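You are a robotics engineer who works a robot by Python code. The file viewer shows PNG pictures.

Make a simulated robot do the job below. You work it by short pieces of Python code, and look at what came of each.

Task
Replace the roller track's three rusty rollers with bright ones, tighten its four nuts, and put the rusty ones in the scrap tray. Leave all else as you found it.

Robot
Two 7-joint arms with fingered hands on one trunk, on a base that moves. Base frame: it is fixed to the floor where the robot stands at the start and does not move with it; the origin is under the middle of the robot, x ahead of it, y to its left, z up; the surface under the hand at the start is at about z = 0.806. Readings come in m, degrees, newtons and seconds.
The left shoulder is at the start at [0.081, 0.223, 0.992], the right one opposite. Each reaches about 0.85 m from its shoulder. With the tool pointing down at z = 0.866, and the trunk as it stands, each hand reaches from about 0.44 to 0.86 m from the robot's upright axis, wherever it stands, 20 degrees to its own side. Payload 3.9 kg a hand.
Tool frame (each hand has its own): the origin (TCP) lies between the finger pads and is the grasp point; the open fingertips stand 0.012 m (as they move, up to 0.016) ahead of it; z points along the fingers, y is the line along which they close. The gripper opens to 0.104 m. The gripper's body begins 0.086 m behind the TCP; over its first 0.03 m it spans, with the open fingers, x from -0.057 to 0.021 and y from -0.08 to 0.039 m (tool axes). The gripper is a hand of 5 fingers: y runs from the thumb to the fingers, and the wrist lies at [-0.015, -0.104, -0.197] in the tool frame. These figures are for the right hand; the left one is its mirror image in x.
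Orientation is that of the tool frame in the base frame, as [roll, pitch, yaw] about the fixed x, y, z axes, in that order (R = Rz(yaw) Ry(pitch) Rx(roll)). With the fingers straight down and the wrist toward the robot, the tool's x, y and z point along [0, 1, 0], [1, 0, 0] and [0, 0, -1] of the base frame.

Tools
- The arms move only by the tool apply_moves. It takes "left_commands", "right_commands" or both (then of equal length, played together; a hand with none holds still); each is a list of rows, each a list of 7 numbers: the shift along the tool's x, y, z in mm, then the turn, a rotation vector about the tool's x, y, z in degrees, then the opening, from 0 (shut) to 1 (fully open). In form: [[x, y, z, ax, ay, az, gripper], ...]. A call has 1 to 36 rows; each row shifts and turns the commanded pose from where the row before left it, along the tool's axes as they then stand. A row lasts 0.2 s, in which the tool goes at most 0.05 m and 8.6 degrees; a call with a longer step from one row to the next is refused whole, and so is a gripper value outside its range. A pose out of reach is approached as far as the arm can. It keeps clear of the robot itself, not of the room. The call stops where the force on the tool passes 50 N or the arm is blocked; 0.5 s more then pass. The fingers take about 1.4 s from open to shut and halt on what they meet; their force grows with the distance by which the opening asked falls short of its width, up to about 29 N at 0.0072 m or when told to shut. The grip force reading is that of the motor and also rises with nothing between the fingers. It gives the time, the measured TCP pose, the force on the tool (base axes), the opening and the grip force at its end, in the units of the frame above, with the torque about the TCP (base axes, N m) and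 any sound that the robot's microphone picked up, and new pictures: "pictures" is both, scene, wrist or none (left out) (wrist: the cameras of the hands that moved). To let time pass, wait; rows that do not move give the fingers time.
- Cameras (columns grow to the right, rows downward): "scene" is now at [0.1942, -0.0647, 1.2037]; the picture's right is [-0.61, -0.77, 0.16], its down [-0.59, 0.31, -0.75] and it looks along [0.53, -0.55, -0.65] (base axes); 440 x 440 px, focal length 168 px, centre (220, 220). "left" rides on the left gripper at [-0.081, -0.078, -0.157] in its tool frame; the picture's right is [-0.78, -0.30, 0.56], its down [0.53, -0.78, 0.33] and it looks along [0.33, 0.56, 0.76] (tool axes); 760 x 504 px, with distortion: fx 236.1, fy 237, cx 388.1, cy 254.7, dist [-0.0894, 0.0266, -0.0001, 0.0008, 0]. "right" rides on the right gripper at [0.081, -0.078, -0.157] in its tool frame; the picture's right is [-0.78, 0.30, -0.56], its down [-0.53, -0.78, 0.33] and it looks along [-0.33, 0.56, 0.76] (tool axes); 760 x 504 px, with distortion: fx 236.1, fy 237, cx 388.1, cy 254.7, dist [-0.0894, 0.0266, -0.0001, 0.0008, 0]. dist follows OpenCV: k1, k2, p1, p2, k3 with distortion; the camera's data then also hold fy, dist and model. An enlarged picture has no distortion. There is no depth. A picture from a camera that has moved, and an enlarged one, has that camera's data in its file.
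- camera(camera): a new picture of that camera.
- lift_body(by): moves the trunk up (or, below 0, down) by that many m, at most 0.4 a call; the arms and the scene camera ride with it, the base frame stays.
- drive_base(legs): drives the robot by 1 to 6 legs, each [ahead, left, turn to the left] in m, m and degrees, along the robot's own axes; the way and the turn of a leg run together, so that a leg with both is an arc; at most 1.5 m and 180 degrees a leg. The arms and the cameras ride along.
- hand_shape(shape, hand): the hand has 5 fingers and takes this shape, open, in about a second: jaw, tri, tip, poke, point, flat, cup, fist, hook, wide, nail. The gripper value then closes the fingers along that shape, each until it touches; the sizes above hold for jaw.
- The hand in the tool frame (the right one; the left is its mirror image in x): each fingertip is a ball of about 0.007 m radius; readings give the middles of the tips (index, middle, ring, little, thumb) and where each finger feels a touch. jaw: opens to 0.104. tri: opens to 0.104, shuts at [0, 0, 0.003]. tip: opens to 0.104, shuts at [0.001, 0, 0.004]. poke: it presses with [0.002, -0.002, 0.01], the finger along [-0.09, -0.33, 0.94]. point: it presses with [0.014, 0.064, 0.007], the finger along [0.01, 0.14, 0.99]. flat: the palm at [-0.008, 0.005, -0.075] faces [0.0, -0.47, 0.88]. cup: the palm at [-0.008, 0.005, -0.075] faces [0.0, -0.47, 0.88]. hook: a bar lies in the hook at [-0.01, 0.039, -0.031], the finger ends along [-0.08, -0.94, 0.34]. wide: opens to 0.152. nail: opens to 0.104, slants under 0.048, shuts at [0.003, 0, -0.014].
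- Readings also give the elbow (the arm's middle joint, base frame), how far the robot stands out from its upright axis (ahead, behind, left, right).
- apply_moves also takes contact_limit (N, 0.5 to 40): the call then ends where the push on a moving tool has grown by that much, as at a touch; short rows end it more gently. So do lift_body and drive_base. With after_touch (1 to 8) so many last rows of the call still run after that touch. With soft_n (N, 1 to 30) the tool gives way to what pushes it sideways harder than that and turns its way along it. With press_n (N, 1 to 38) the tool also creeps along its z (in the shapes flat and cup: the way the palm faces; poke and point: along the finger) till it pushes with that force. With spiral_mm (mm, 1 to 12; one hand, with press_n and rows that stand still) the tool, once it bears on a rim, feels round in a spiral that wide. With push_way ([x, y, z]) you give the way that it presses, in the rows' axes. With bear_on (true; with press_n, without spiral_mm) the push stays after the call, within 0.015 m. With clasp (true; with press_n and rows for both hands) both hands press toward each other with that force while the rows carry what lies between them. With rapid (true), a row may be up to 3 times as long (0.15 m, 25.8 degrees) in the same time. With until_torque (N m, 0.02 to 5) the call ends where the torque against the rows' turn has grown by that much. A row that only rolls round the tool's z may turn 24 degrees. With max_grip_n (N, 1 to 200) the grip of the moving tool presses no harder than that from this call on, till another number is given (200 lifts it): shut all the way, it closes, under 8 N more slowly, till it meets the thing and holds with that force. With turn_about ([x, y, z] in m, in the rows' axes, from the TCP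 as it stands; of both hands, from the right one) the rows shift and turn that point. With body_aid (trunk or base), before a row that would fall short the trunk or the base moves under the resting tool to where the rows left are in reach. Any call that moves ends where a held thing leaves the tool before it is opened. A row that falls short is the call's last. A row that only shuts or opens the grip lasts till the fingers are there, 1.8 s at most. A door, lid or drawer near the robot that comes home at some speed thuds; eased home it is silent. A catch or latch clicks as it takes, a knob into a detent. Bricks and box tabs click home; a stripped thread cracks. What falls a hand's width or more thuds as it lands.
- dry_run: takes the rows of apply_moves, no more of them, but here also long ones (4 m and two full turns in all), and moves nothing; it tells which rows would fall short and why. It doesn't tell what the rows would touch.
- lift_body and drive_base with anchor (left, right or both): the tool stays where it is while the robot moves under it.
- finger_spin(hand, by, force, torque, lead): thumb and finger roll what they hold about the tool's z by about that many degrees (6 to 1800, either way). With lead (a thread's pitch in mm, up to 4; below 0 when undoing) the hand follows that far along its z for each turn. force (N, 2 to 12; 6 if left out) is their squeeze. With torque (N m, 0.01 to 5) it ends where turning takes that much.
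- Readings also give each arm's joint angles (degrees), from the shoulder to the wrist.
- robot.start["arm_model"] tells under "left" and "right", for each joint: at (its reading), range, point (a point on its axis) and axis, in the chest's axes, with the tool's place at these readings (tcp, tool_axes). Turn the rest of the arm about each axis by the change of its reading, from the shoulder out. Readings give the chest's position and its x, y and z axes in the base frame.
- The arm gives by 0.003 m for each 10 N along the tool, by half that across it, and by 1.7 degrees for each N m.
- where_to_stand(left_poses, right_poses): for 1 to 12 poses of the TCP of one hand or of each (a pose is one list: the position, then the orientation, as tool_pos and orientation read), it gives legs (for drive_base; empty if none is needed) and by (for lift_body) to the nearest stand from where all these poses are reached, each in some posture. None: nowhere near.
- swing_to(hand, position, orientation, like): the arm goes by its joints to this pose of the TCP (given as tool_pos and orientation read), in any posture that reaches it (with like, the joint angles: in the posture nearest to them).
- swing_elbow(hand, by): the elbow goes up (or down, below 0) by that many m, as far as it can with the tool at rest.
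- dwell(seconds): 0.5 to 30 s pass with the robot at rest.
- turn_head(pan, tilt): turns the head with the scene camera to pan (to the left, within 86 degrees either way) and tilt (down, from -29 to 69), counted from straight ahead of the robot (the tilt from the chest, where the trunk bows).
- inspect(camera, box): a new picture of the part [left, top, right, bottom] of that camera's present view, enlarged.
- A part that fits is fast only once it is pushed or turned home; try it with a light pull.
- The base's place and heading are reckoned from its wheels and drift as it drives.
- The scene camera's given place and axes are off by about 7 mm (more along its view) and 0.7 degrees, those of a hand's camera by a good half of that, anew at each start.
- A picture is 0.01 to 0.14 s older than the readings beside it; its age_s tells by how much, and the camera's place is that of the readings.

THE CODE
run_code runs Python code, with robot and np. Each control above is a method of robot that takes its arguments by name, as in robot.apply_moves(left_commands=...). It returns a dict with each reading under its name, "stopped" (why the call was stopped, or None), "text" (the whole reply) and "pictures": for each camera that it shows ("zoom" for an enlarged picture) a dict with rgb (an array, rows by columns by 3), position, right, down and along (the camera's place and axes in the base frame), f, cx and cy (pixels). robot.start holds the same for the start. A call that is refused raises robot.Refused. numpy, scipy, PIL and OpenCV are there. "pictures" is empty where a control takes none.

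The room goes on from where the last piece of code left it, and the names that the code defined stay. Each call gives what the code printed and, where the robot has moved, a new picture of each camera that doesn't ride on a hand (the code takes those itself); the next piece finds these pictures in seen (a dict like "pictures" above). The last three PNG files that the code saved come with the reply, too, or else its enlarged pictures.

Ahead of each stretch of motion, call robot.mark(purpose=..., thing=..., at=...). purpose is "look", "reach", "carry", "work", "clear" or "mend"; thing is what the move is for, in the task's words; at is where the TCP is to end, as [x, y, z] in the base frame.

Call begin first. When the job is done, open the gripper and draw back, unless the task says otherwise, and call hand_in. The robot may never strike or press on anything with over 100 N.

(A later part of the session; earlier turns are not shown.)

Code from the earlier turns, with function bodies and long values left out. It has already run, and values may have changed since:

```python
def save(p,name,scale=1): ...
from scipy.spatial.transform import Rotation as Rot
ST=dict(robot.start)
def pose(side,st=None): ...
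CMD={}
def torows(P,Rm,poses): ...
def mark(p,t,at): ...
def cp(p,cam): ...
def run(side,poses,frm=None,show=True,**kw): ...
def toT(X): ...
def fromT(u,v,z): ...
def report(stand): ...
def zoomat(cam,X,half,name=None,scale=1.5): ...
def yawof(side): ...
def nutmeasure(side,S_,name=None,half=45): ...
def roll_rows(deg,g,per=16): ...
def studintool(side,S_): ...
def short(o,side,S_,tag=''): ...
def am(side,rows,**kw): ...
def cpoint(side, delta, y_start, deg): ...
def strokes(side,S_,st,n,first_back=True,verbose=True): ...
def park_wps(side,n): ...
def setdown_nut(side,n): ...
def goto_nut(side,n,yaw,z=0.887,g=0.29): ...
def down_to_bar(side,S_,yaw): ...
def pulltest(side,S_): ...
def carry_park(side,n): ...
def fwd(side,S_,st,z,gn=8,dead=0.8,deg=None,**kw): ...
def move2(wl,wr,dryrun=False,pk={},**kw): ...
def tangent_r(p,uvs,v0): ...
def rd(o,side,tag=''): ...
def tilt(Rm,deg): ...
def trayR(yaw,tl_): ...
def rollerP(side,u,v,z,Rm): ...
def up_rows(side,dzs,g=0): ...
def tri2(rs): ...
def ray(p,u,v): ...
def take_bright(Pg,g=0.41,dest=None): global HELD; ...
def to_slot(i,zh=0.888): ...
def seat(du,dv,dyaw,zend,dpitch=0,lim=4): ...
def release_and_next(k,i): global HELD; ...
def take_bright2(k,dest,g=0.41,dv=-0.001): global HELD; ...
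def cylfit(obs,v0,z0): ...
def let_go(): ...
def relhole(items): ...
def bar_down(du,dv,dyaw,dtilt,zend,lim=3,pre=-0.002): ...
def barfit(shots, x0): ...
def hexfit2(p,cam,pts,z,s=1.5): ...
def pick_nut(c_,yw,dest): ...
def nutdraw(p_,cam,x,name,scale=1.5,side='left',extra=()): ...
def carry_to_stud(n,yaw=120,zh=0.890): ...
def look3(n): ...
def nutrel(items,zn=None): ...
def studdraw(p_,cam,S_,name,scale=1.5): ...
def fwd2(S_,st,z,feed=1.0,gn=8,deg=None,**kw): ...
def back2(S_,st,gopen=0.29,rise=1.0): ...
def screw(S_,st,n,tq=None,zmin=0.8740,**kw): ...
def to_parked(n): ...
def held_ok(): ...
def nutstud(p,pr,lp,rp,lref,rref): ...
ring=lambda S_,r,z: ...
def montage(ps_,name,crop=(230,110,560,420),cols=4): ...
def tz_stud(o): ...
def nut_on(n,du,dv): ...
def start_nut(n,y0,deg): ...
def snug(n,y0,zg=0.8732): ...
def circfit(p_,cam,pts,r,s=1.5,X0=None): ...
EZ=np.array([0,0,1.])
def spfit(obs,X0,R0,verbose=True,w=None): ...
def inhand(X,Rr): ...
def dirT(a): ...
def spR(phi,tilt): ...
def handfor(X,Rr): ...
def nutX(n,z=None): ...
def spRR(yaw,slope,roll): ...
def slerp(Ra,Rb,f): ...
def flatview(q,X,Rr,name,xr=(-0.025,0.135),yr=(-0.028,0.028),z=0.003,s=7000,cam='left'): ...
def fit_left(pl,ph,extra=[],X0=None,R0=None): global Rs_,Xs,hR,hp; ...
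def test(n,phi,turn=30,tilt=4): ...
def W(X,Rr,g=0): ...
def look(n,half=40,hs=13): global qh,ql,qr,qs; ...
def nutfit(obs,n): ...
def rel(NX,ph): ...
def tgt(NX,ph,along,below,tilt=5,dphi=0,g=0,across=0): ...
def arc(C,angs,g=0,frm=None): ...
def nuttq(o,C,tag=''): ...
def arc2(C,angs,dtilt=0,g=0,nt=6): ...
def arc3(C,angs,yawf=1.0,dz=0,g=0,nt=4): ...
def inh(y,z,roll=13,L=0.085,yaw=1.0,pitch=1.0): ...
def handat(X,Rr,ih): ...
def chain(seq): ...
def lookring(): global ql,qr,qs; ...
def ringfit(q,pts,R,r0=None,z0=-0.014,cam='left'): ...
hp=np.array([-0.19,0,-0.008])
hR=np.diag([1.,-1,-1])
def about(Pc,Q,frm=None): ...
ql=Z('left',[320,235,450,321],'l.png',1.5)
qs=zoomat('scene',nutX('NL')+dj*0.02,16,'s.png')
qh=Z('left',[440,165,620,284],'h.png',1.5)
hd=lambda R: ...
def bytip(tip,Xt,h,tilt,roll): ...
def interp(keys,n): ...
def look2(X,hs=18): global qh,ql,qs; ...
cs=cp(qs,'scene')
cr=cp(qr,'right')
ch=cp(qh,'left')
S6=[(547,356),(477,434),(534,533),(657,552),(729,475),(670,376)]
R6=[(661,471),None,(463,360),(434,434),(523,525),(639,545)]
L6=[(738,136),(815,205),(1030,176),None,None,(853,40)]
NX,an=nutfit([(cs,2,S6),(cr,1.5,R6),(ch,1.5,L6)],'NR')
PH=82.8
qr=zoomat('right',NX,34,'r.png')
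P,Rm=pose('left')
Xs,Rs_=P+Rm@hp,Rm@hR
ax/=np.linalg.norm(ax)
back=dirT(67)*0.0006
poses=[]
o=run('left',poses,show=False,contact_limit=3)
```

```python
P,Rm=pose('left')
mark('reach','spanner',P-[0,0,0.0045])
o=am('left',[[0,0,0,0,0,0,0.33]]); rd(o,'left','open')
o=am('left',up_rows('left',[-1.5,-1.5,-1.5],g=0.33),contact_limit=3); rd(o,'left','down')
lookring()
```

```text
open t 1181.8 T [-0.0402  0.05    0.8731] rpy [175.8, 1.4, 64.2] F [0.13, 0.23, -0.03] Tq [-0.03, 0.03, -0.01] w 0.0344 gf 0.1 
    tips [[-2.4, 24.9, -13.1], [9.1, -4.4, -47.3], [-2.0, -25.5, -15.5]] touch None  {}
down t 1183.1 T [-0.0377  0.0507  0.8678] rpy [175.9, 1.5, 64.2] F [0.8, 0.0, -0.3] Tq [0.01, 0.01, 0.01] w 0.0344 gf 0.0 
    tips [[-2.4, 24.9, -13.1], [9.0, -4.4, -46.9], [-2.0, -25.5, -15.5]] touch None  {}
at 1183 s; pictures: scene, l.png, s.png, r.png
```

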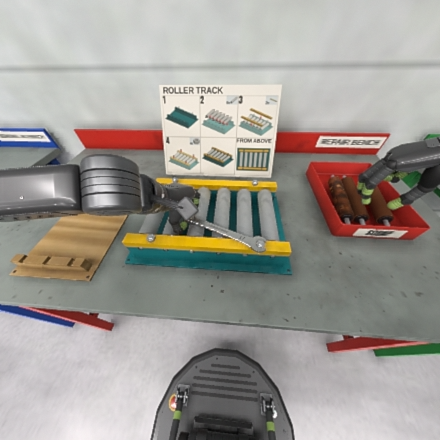

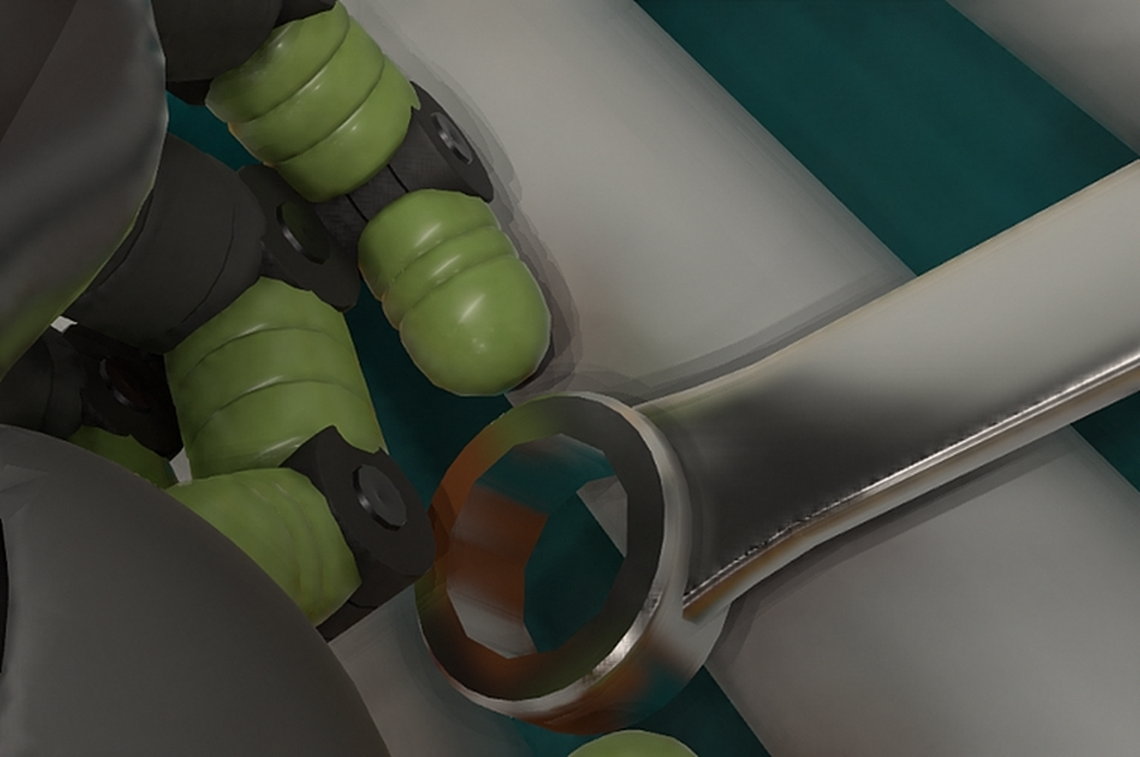

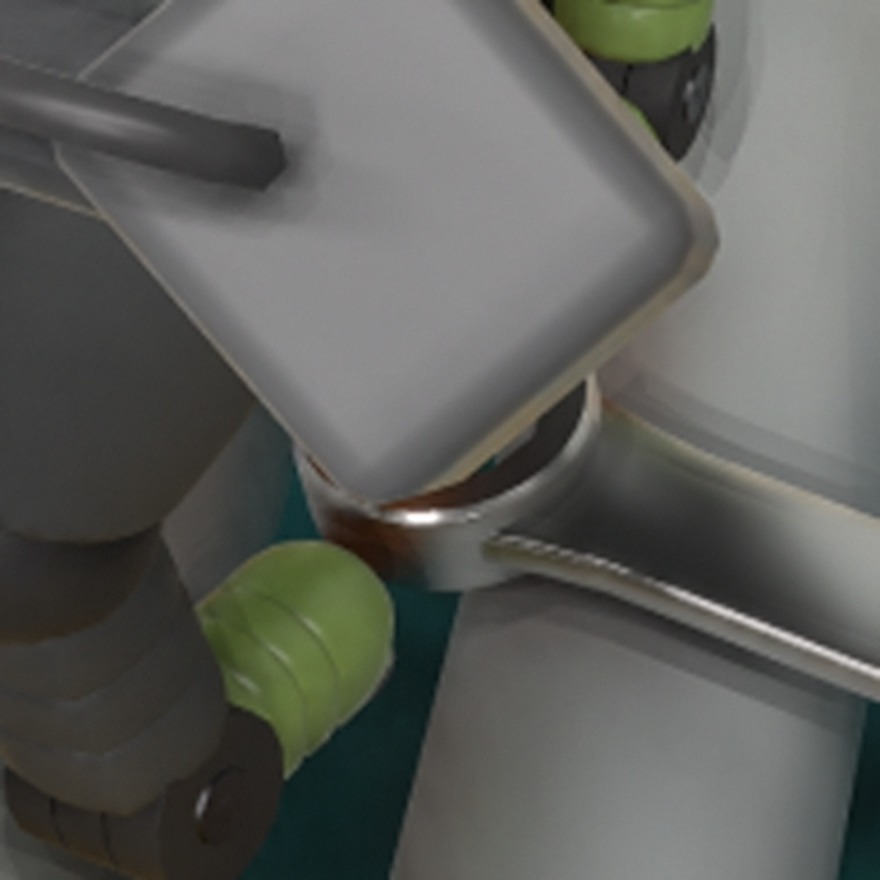

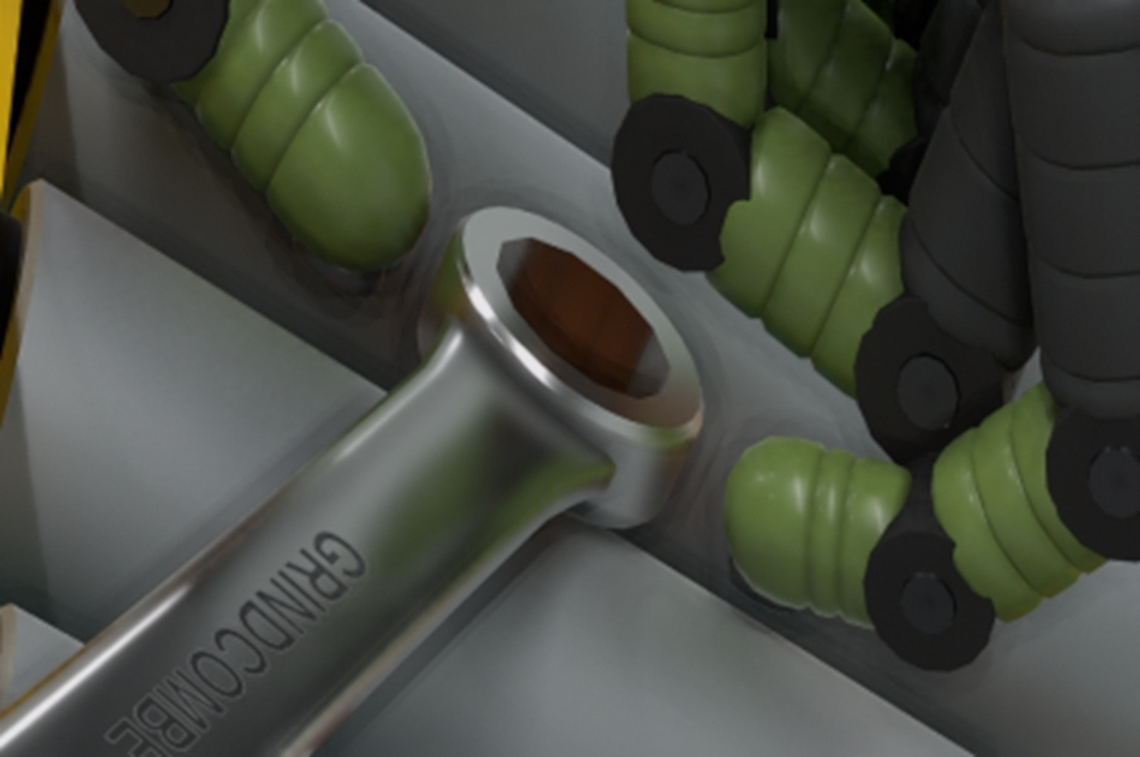

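```python
o=am('left',[[0,0,0,0,0,0,0]],max_grip_n=9); rd(o,'left','shut')
P,Rm=pose('left'); r=P-NX; r[2]=0; r/=np.linalg.norm(r); ax=np.cross(r,EZ)
poses=[about(NX-[0,0,0.005],Rot.from_rotvec(ax*np.radians(d)).as_matrix())+(0,) for d in (0.8,1.7,2.4)]
mark('work','near-right nut',poses[-1][0])
o=run('left',poses,show=False); rd(o,'left','lift')
look2(NX,hs=14)
```

```text
shut t 1184.6 T [-0.0381  0.0508  0.8679] rpy [175.8, 1.5, 64.3] F [-0.06, 0.02, -0.04] Tq [-0.01, -0.04, -0.02] w 0.0182 gf 8.8 
    tips [[-2.5, 15.8, -13.1], [9.5, -4.1, -53.9], [-1.8, -19.0, -15.2]] touch [[0.0007, 0.011, -0.0105], None, None, None, [-0.0004, -0.0129, -0.01]]  {}
lift t 1185.6 T [-0.0388  0.05    0.8749] rpy [175.7, -0.6, 63.9] F [-0.4, 0.1, -1.4] Tq [0.02, 0.01, -0.04] w 0.0186 gf 9.3 
    tips [[-2.5, 15.8, -13.1], [8.9, -2.7, -59.3], [-1.8, -19.0, -15.2]] touch [[-0.0005, 0.0112, -0.0109], None, None, None, [-0.0011, -0.0127, -0.0099]]  {}
at 1186 s; pictures: scene, l.png, h.png, s.png
```

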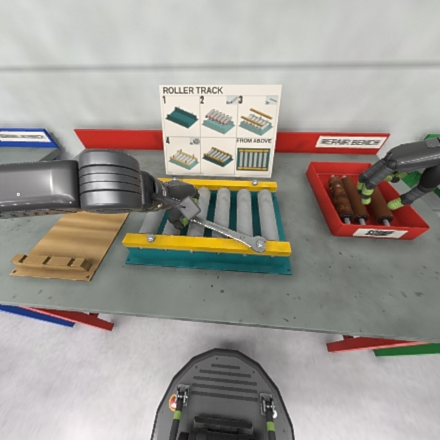

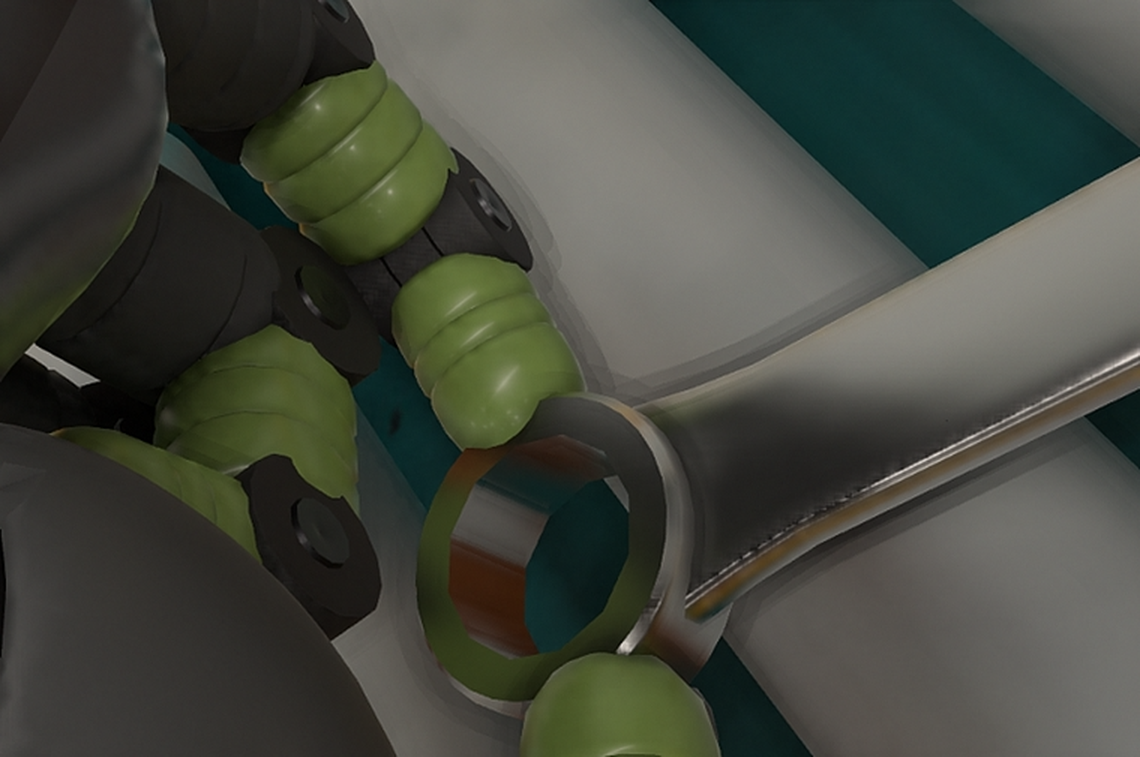

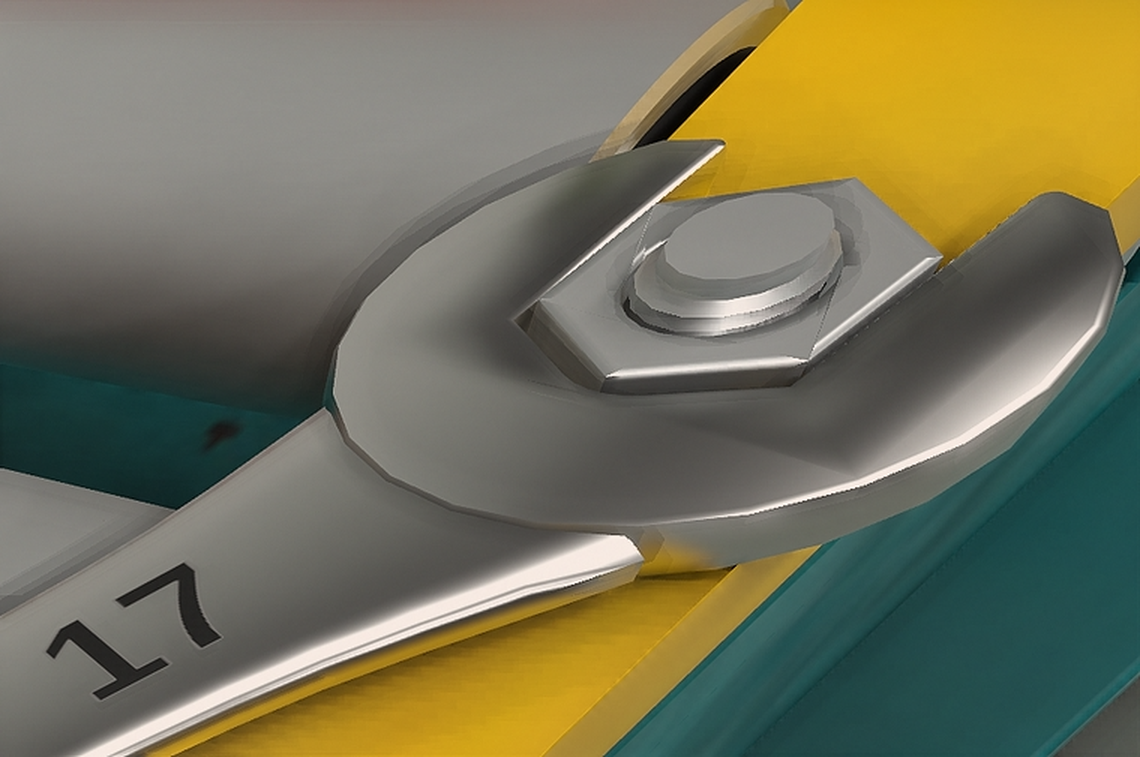

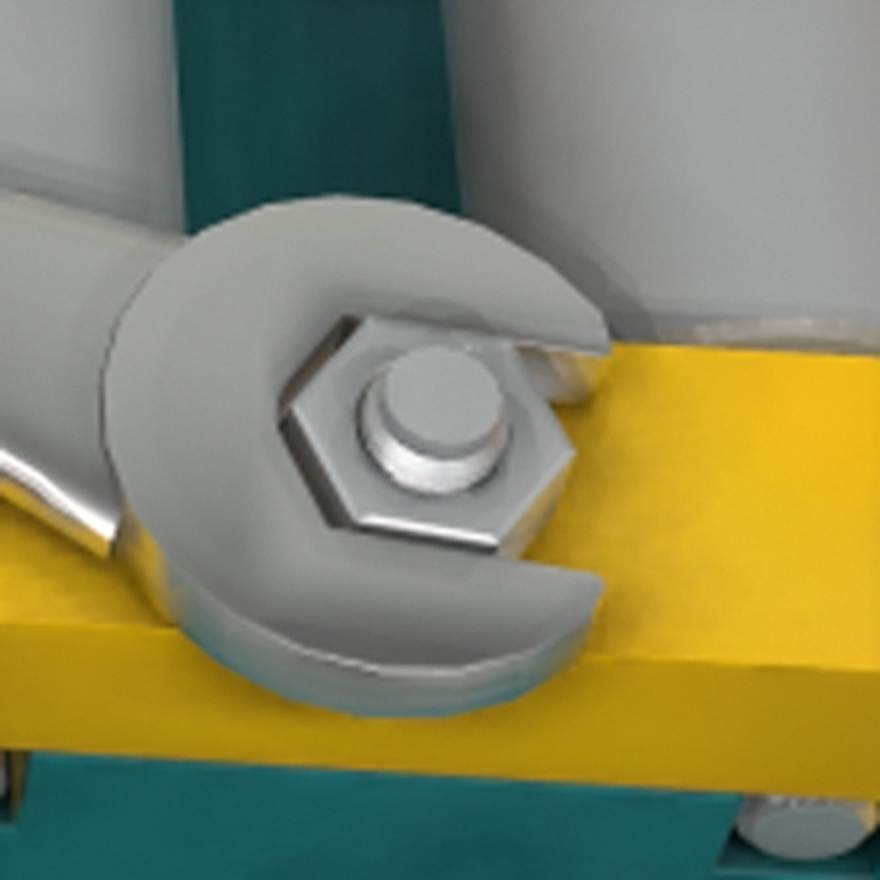

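```python
C=np.r_[fromT(-0.1102,-0.1245,0.88)] if True else NX
print(toT(C),toT(NX))
full=arc(C,list(np.linspace(5,90,18)))
print(robot.dry_run(left_commands=torows(*pose('left'),full))['text'])
angs=[1,3,6.5,11,16,21,26,31,36,41,45.5,49.5,52.5,54.3,55]
poses=arc(C,angs); poses+= [poses[-1]]*2
mark('work','near-right nut',poses[-1][0])
nuttq(ST|{'left_mean force':ST['left_contact_force']},C,'start')
o=run('left',poses,show=False); rd(o,'left'); nuttq(o,C)
look2(NX,hs=14)
```

```text
[-0.1102 -0.1245  0.88  ] [-0.1109 -0.125   0.886 ]
every row is in reach
left fingertips at the last pose, as now bent (base frame): [[0.511, -0.782, 0.89], [0.53, -0.768, 0.935], [0.546, -0.772, 0.941], [0.557, -0.777, 0.947], [0.527, -0.751, 0.89]]
start hand angle 67.7 yaw 71.6 torque about nut 0.03 radial F -0.1 Fz -1.4
 t 1189.0 T [ 0.0745 -0.0809  0.8752] rpy [175.7, -0.8, 8.8] F [-2.4, 5.53, -0.68] Tq [0.04, 0.0, -0.04] w 0.0184 gf 9.4 
    tips [[-2.5, 15.8, -13.1], [8.9, -2.7, -59.3], [-2.7, -18.8, -14.1]] touch [[-0.0014, 0.0115, -0.0108], None, None, None, [-0.001, -0.0136, -0.0101]]  {}
 hand angle 13.3 yaw 16.5 torque about nut 1.05 radial F -1.9 Fz -0.68
at 1189 s; pictures: scene, l.png, h.png, s.png
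```

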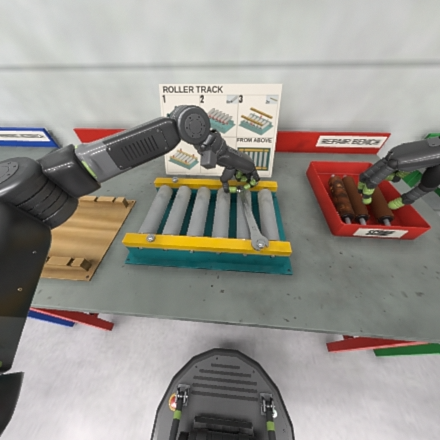

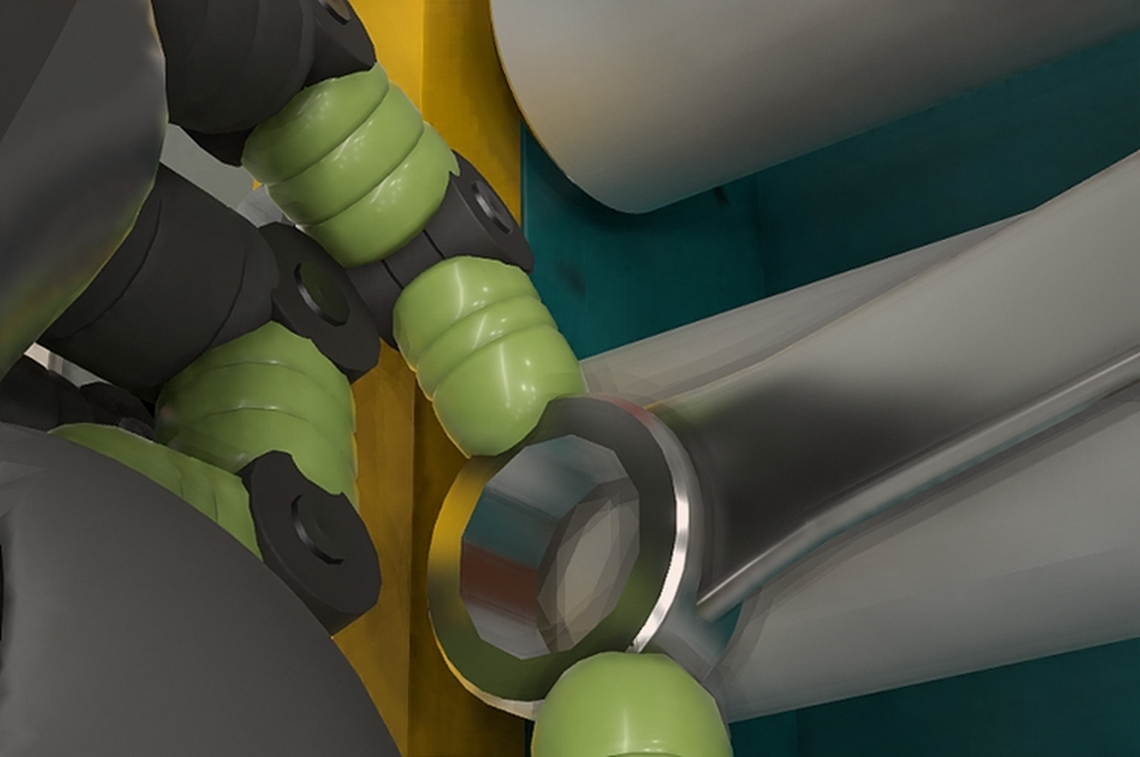

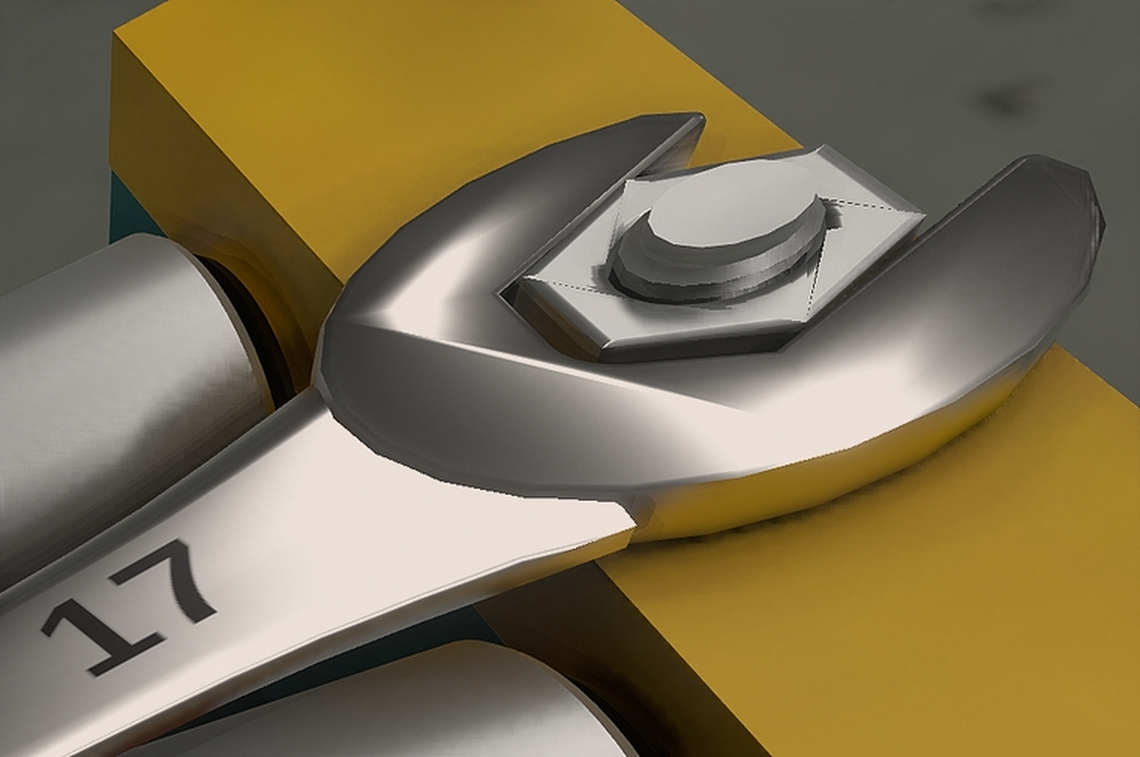

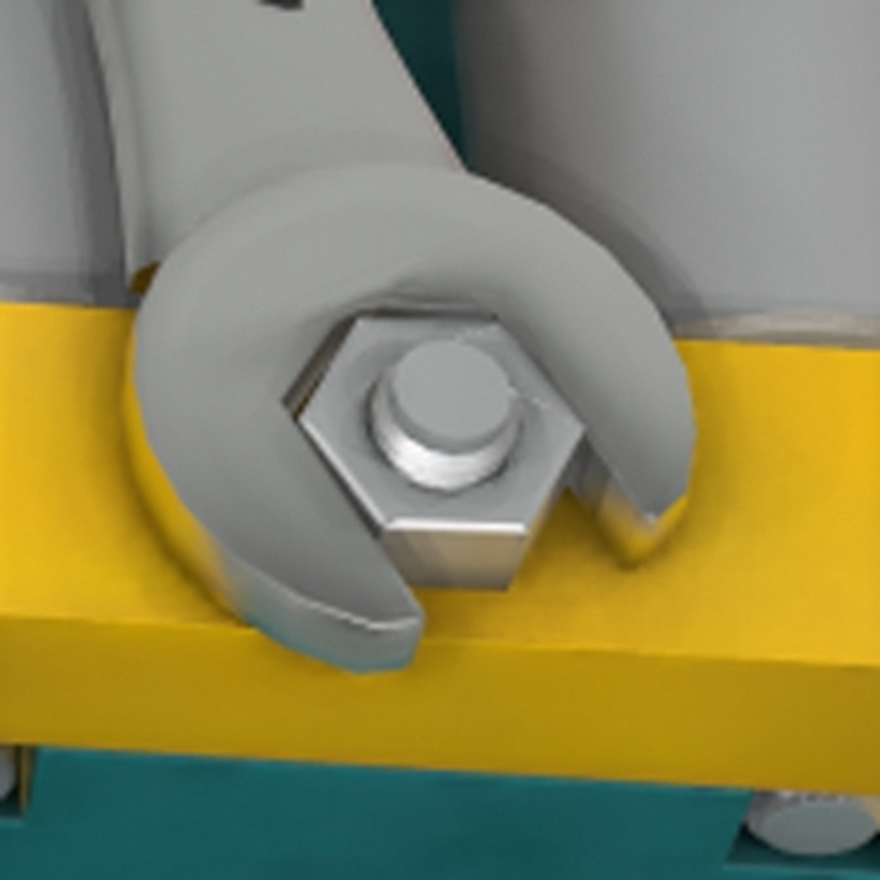

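```python
angs=[1,3,6,10,14,18,22,25,27,28]
poses=arc(C,angs); poses+= [poses[-1]]*2
mark('work','near-right nut',poses[-1][0])
o=run('left',poses,show=False); rd(o,'left'); nuttq(o,C); print(o['text'][-400:])
look2(NX,hs=14)
```

```text
t 1191.5 T [ 0.0752 -0.1722  0.8746] rpy [175.8, -0.8, -19.2] F [1.29, 9.78, -0.33] Tq [0.0, -0.03, 0.02] w 0.0172 gf 9.4 
    tips [[-4.2, 15.1, -13.7], [8.9, -2.7, -59.3], [-3.9, -20.2, -14.0]] touch [[-0.0029, 0.0101, -0.0127], None, None, None, [-0.0011, -0.015, -0.0098]]  {}
 hand angle -14.4 yaw -11.5 torque about nut 1.85 radial F -2.5 Fz -0.33
3]
right_elbow: [0.0906, -1.1078, 1.031]
left joints allow a turn about the tool's z of: [20.0, -150.0]
trunk travel left (down, up): [-0.126, 0.266]
robot x, y, heading: [-0.0406, -0.5641, -7.4]
stands out: [0.687, 0.439, 0.281, 0.592]
chest position: [0.0016, -0.5683, 1.0029]
chest axes: [[0.9598, -0.1273, -0.2503], [0.1316, 0.9913, 0.0004], [0.2481, -0.0333, 0.9682]]
head pan, tilt: [5.0, 35.0]
at 1192 s; pictures: scene, l.png, h.png, s.png
```

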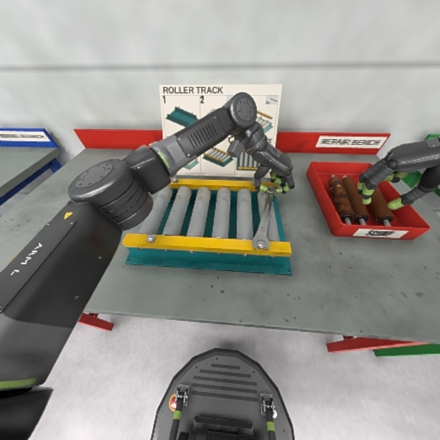

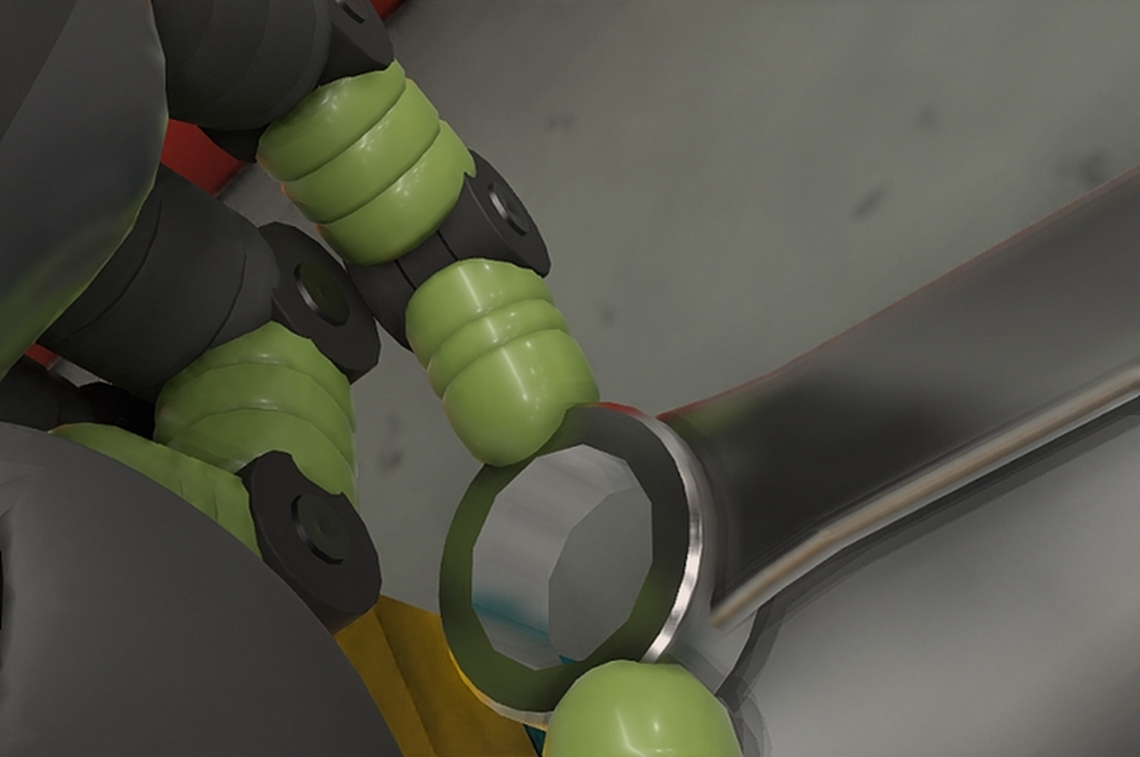

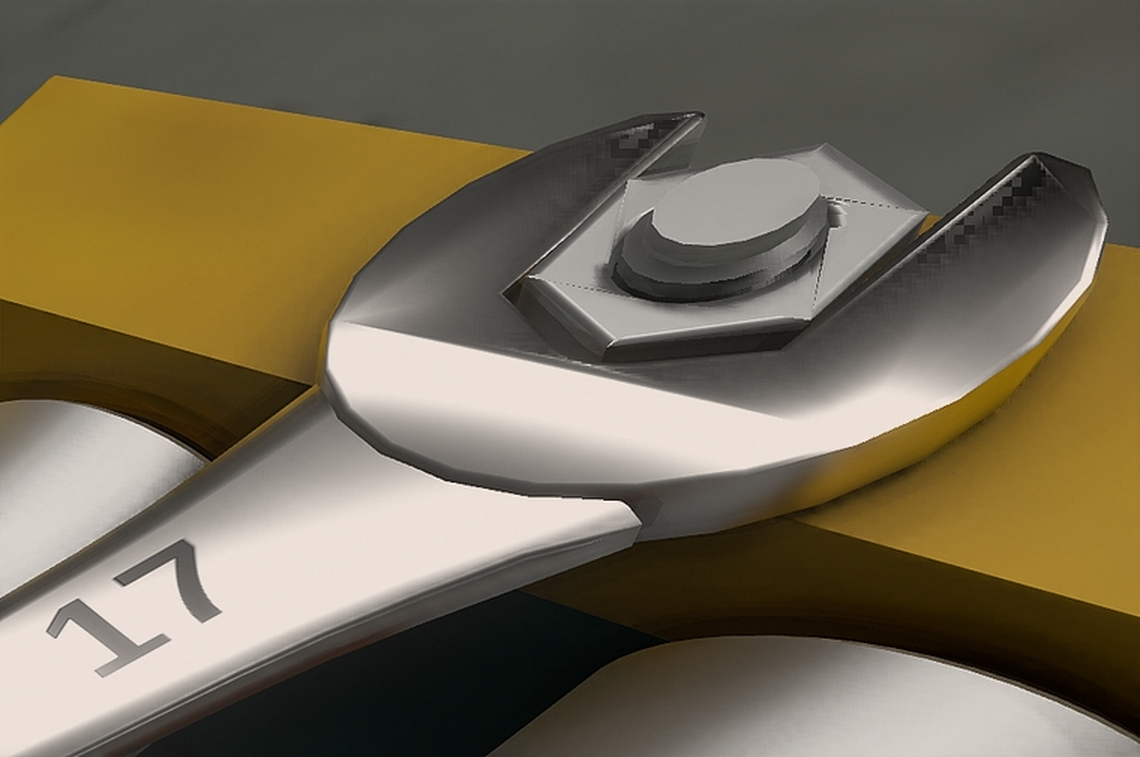

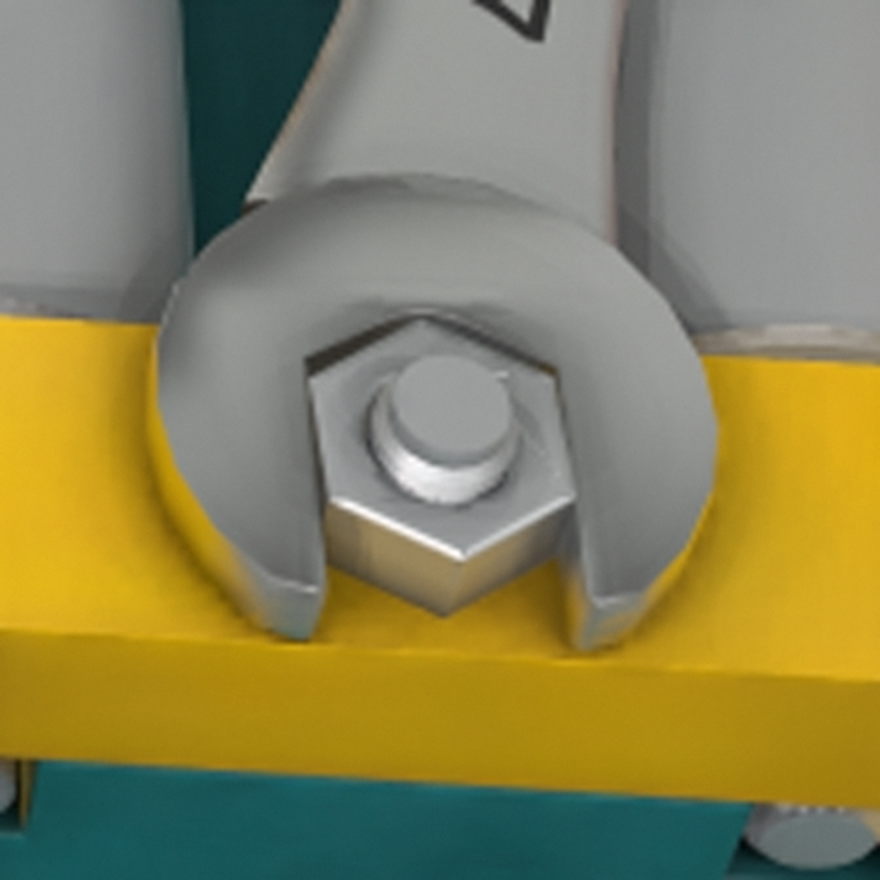

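```python
angs=[1,3,6,8.7,10.3,11]
poses=arc(C,angs)
poses=[(p-(p-C)*[1,1,0]/0.19*0.001*min(1,(i+1)/3),r,g) for i,(p,r,g) in enumerate(poses)]
poses+= [poses[-1]]*2
mark('work','near-right nut',poses[-1][0])
o=run('left',poses,show=False); rd(o,'left'); nuttq(o,C)
look2(NX,hs=14)
```

```text
t 1193.2 T [ 0.0644 -0.2034  0.8759] rpy [175.6, -1.0, -29.7] F [2.41, 11.58, -0.69] Tq [-0.01, -0.03, 0.01] w 0.0171 gf 9.0 
    tips [[-3.3, 14.5, -13.5], [8.9, -2.7, -59.3], [-4.1, -20.9, -12.7]] touch [[-0.0017, 0.0107, -0.0122], None, None, None, [-0.0013, -0.0153, -0.0082]]  {}
 hand angle -24.3 yaw -22.0 torque about nut 2.14 radial F -4.1 Fz -0.69
at 1193 s; pictures: scene, l.png, h.png, s.png
```

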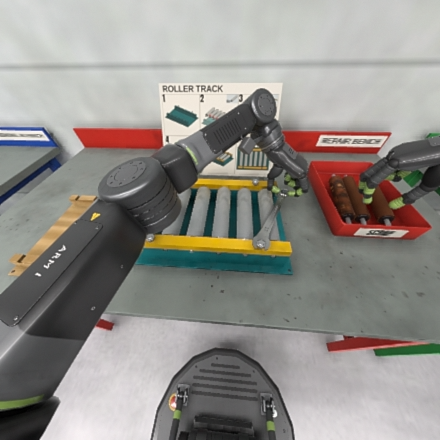

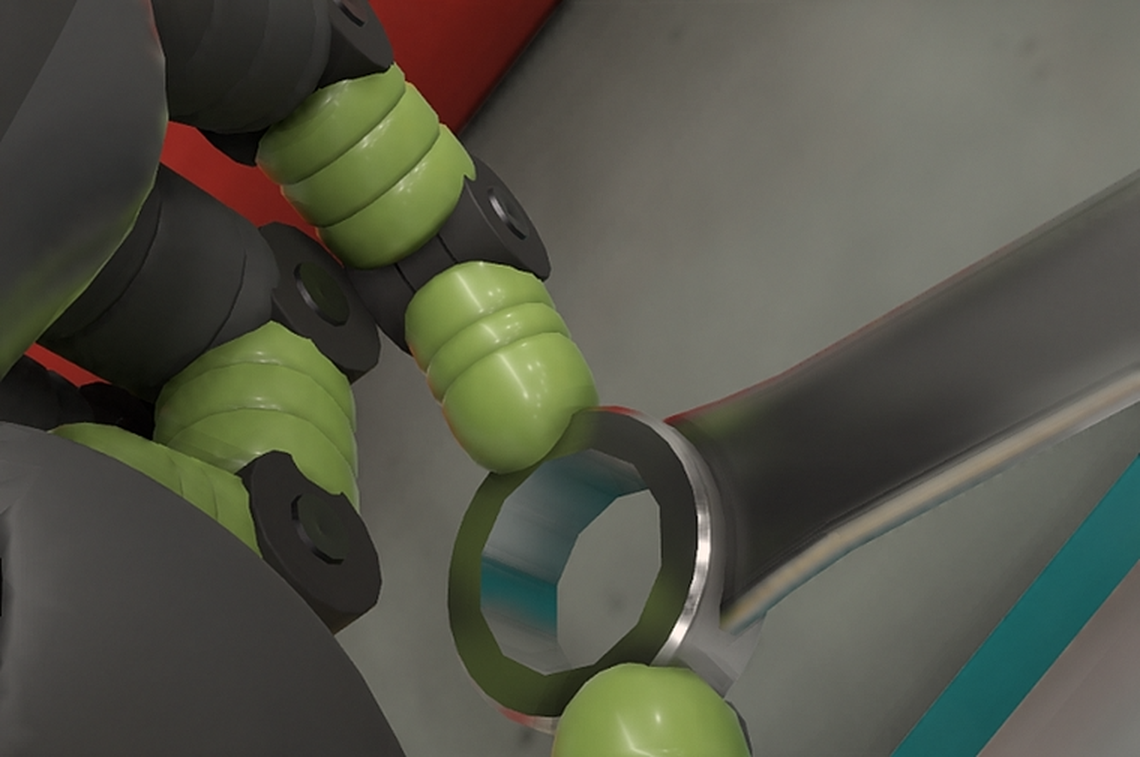

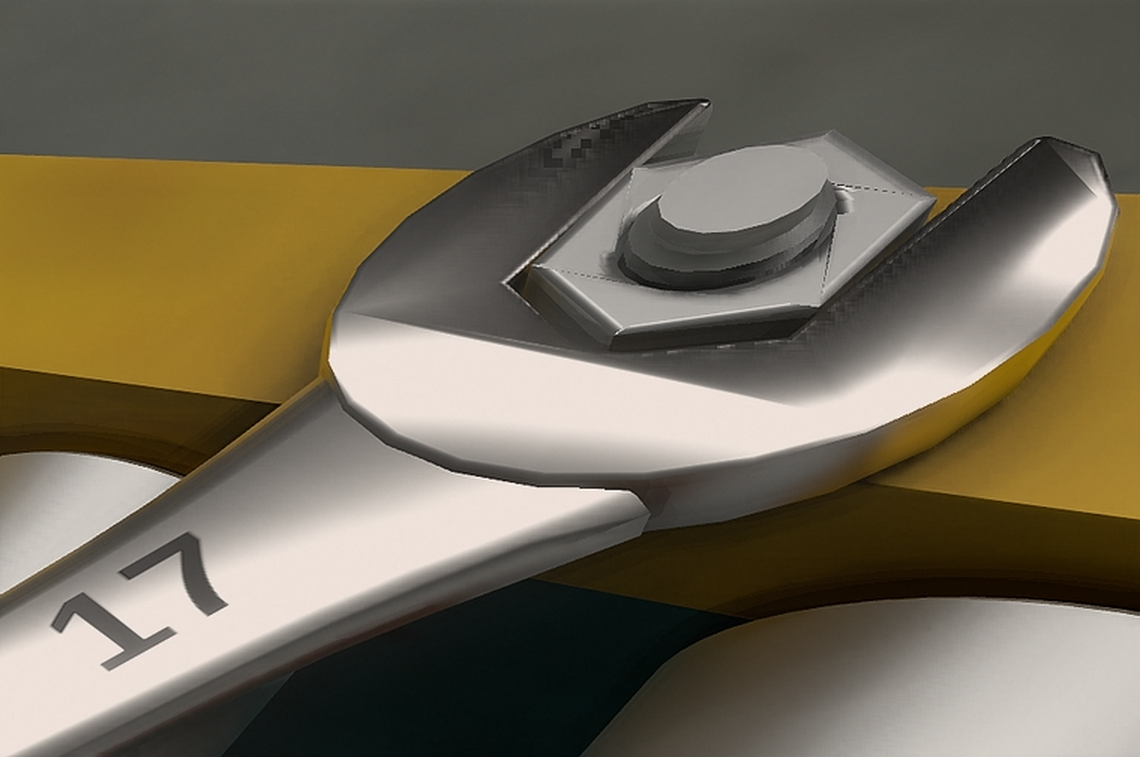

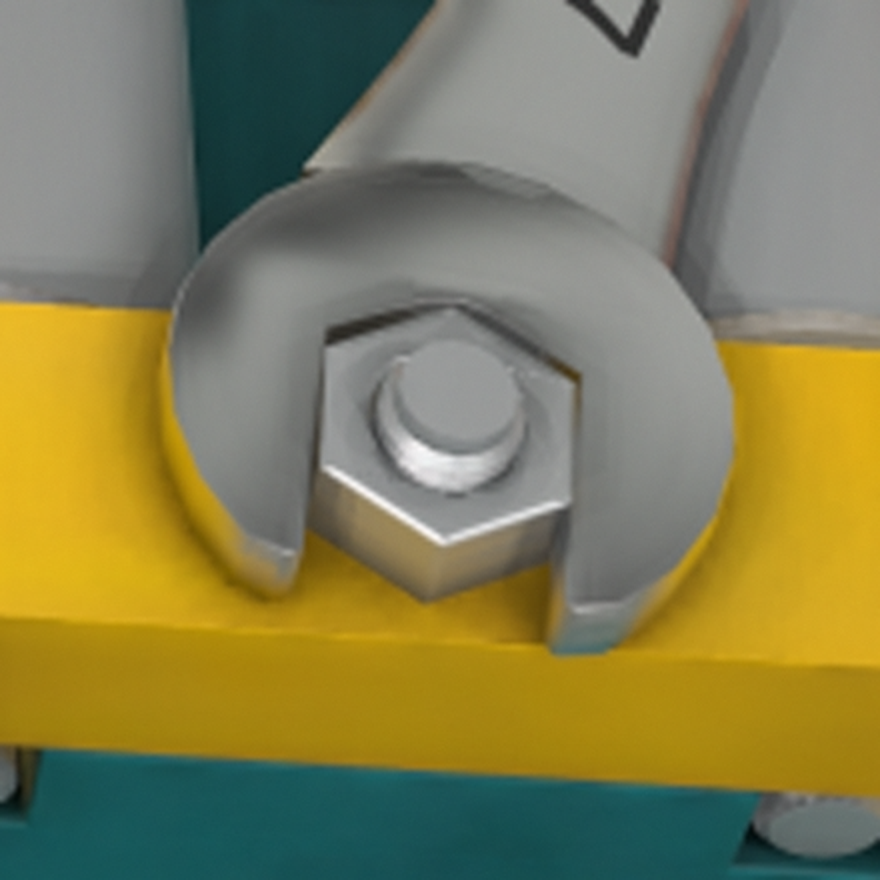

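```python
cs=cp(qs,'scene'); ch=cp(qh,'left')
S6=[(452,306),(326,347),(322,467),(444,544),(571,504),(576,386)]
NXs,an=nutfit([(cs,2,S6)],'NR')
L6=[(533,267),(616,334),(822,304),(936,199),(832,131),(632,168)]
NXl,anl=nutfit([(ch,1.5,L6)],'NR')
hp=np.array([-0.189,-0.008,-0.006])
fit_left({'ring':(571,562)},{'tipA':(709,102),'inA':(503,283),'tipB':(1036,139),'7cor':(193,533),'7bot':(228,606),'1top':(75,593)},
 extra=[(cs,2,k,v) for k,v in {'tipA':(568,606),'inA':(581,374),'inB':(326,329),'tipB':(297,553)}.items()])
rel(NXs,an)
print(toT(CMD['left'][0]),toT(pose('left')[0]))
```

```text
nut [-0.1098 -0.1247  0.886 ] ang 353.7 mod 53.7 r 9.75 rms 0.09
nut [-0.1074 -0.1231  0.886 ] ang 294.5 mod 54.5 r 9.62 rms 0.12
res mm [-0.42  0.51 -0.71 -0.42  0.02 -0.44 -0.04 -0.67 -0.52 -0.36 -1.22  0.06 -0.02  0.42 -1.11  0.5  -1.1   0.41 -1.07  0.43 -1.42  0.31]
JC [-0.1078 -0.1241  0.8803] in hand [-189.2404   -8.5906   -8.3932] roll -5.3 axis [0.999 0.045 0.007] shank mid at grip [ 0.1129 -2.613  -7.2166]
jaw ang 350.9 tilt 1.0 roll 0.7 | JC from nut: along 1.9 across 0.8 below nut top 5.7
[ 0.0617 -0.2062  0.8746] [ 0.0644 -0.2034  0.8759]
at 1193 s; pictures: none, as the robot has not moved
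```

```python
poses=arc(C,[-1.2,-2.8,-4.0,-4.6]); poses+=[poses[-1]]*2
mark('clear','spanner',poses[-1][0])
o=run('left',poses,show=False); rd(o,'left'); nuttq(o,C)
look2(NX,hs=14)
```

```text
t 1195.2 T [ 0.0658 -0.1936  0.8761] rpy [176.0, -0.8, -25.6] F [-0.49, 0.45, -0.73] Tq [0.03, 0.03, 0.06] w 0.0182 gf 9.3 
    tips [[-2.8, 15.8, -12.2], [8.9, -2.7, -59.3], [-2.1, -18.4, -13.8]] touch [[0.0001, 0.0106, -0.0111], None, None, None, [0.0, -0.013, -0.0098]]  {}
 hand angle -21.5 yaw -17.9 torque about nut 0.09 radial F -0.6 Fz -0.73
at 1195 s; pictures: scene, l.png, h.png, s.png
```

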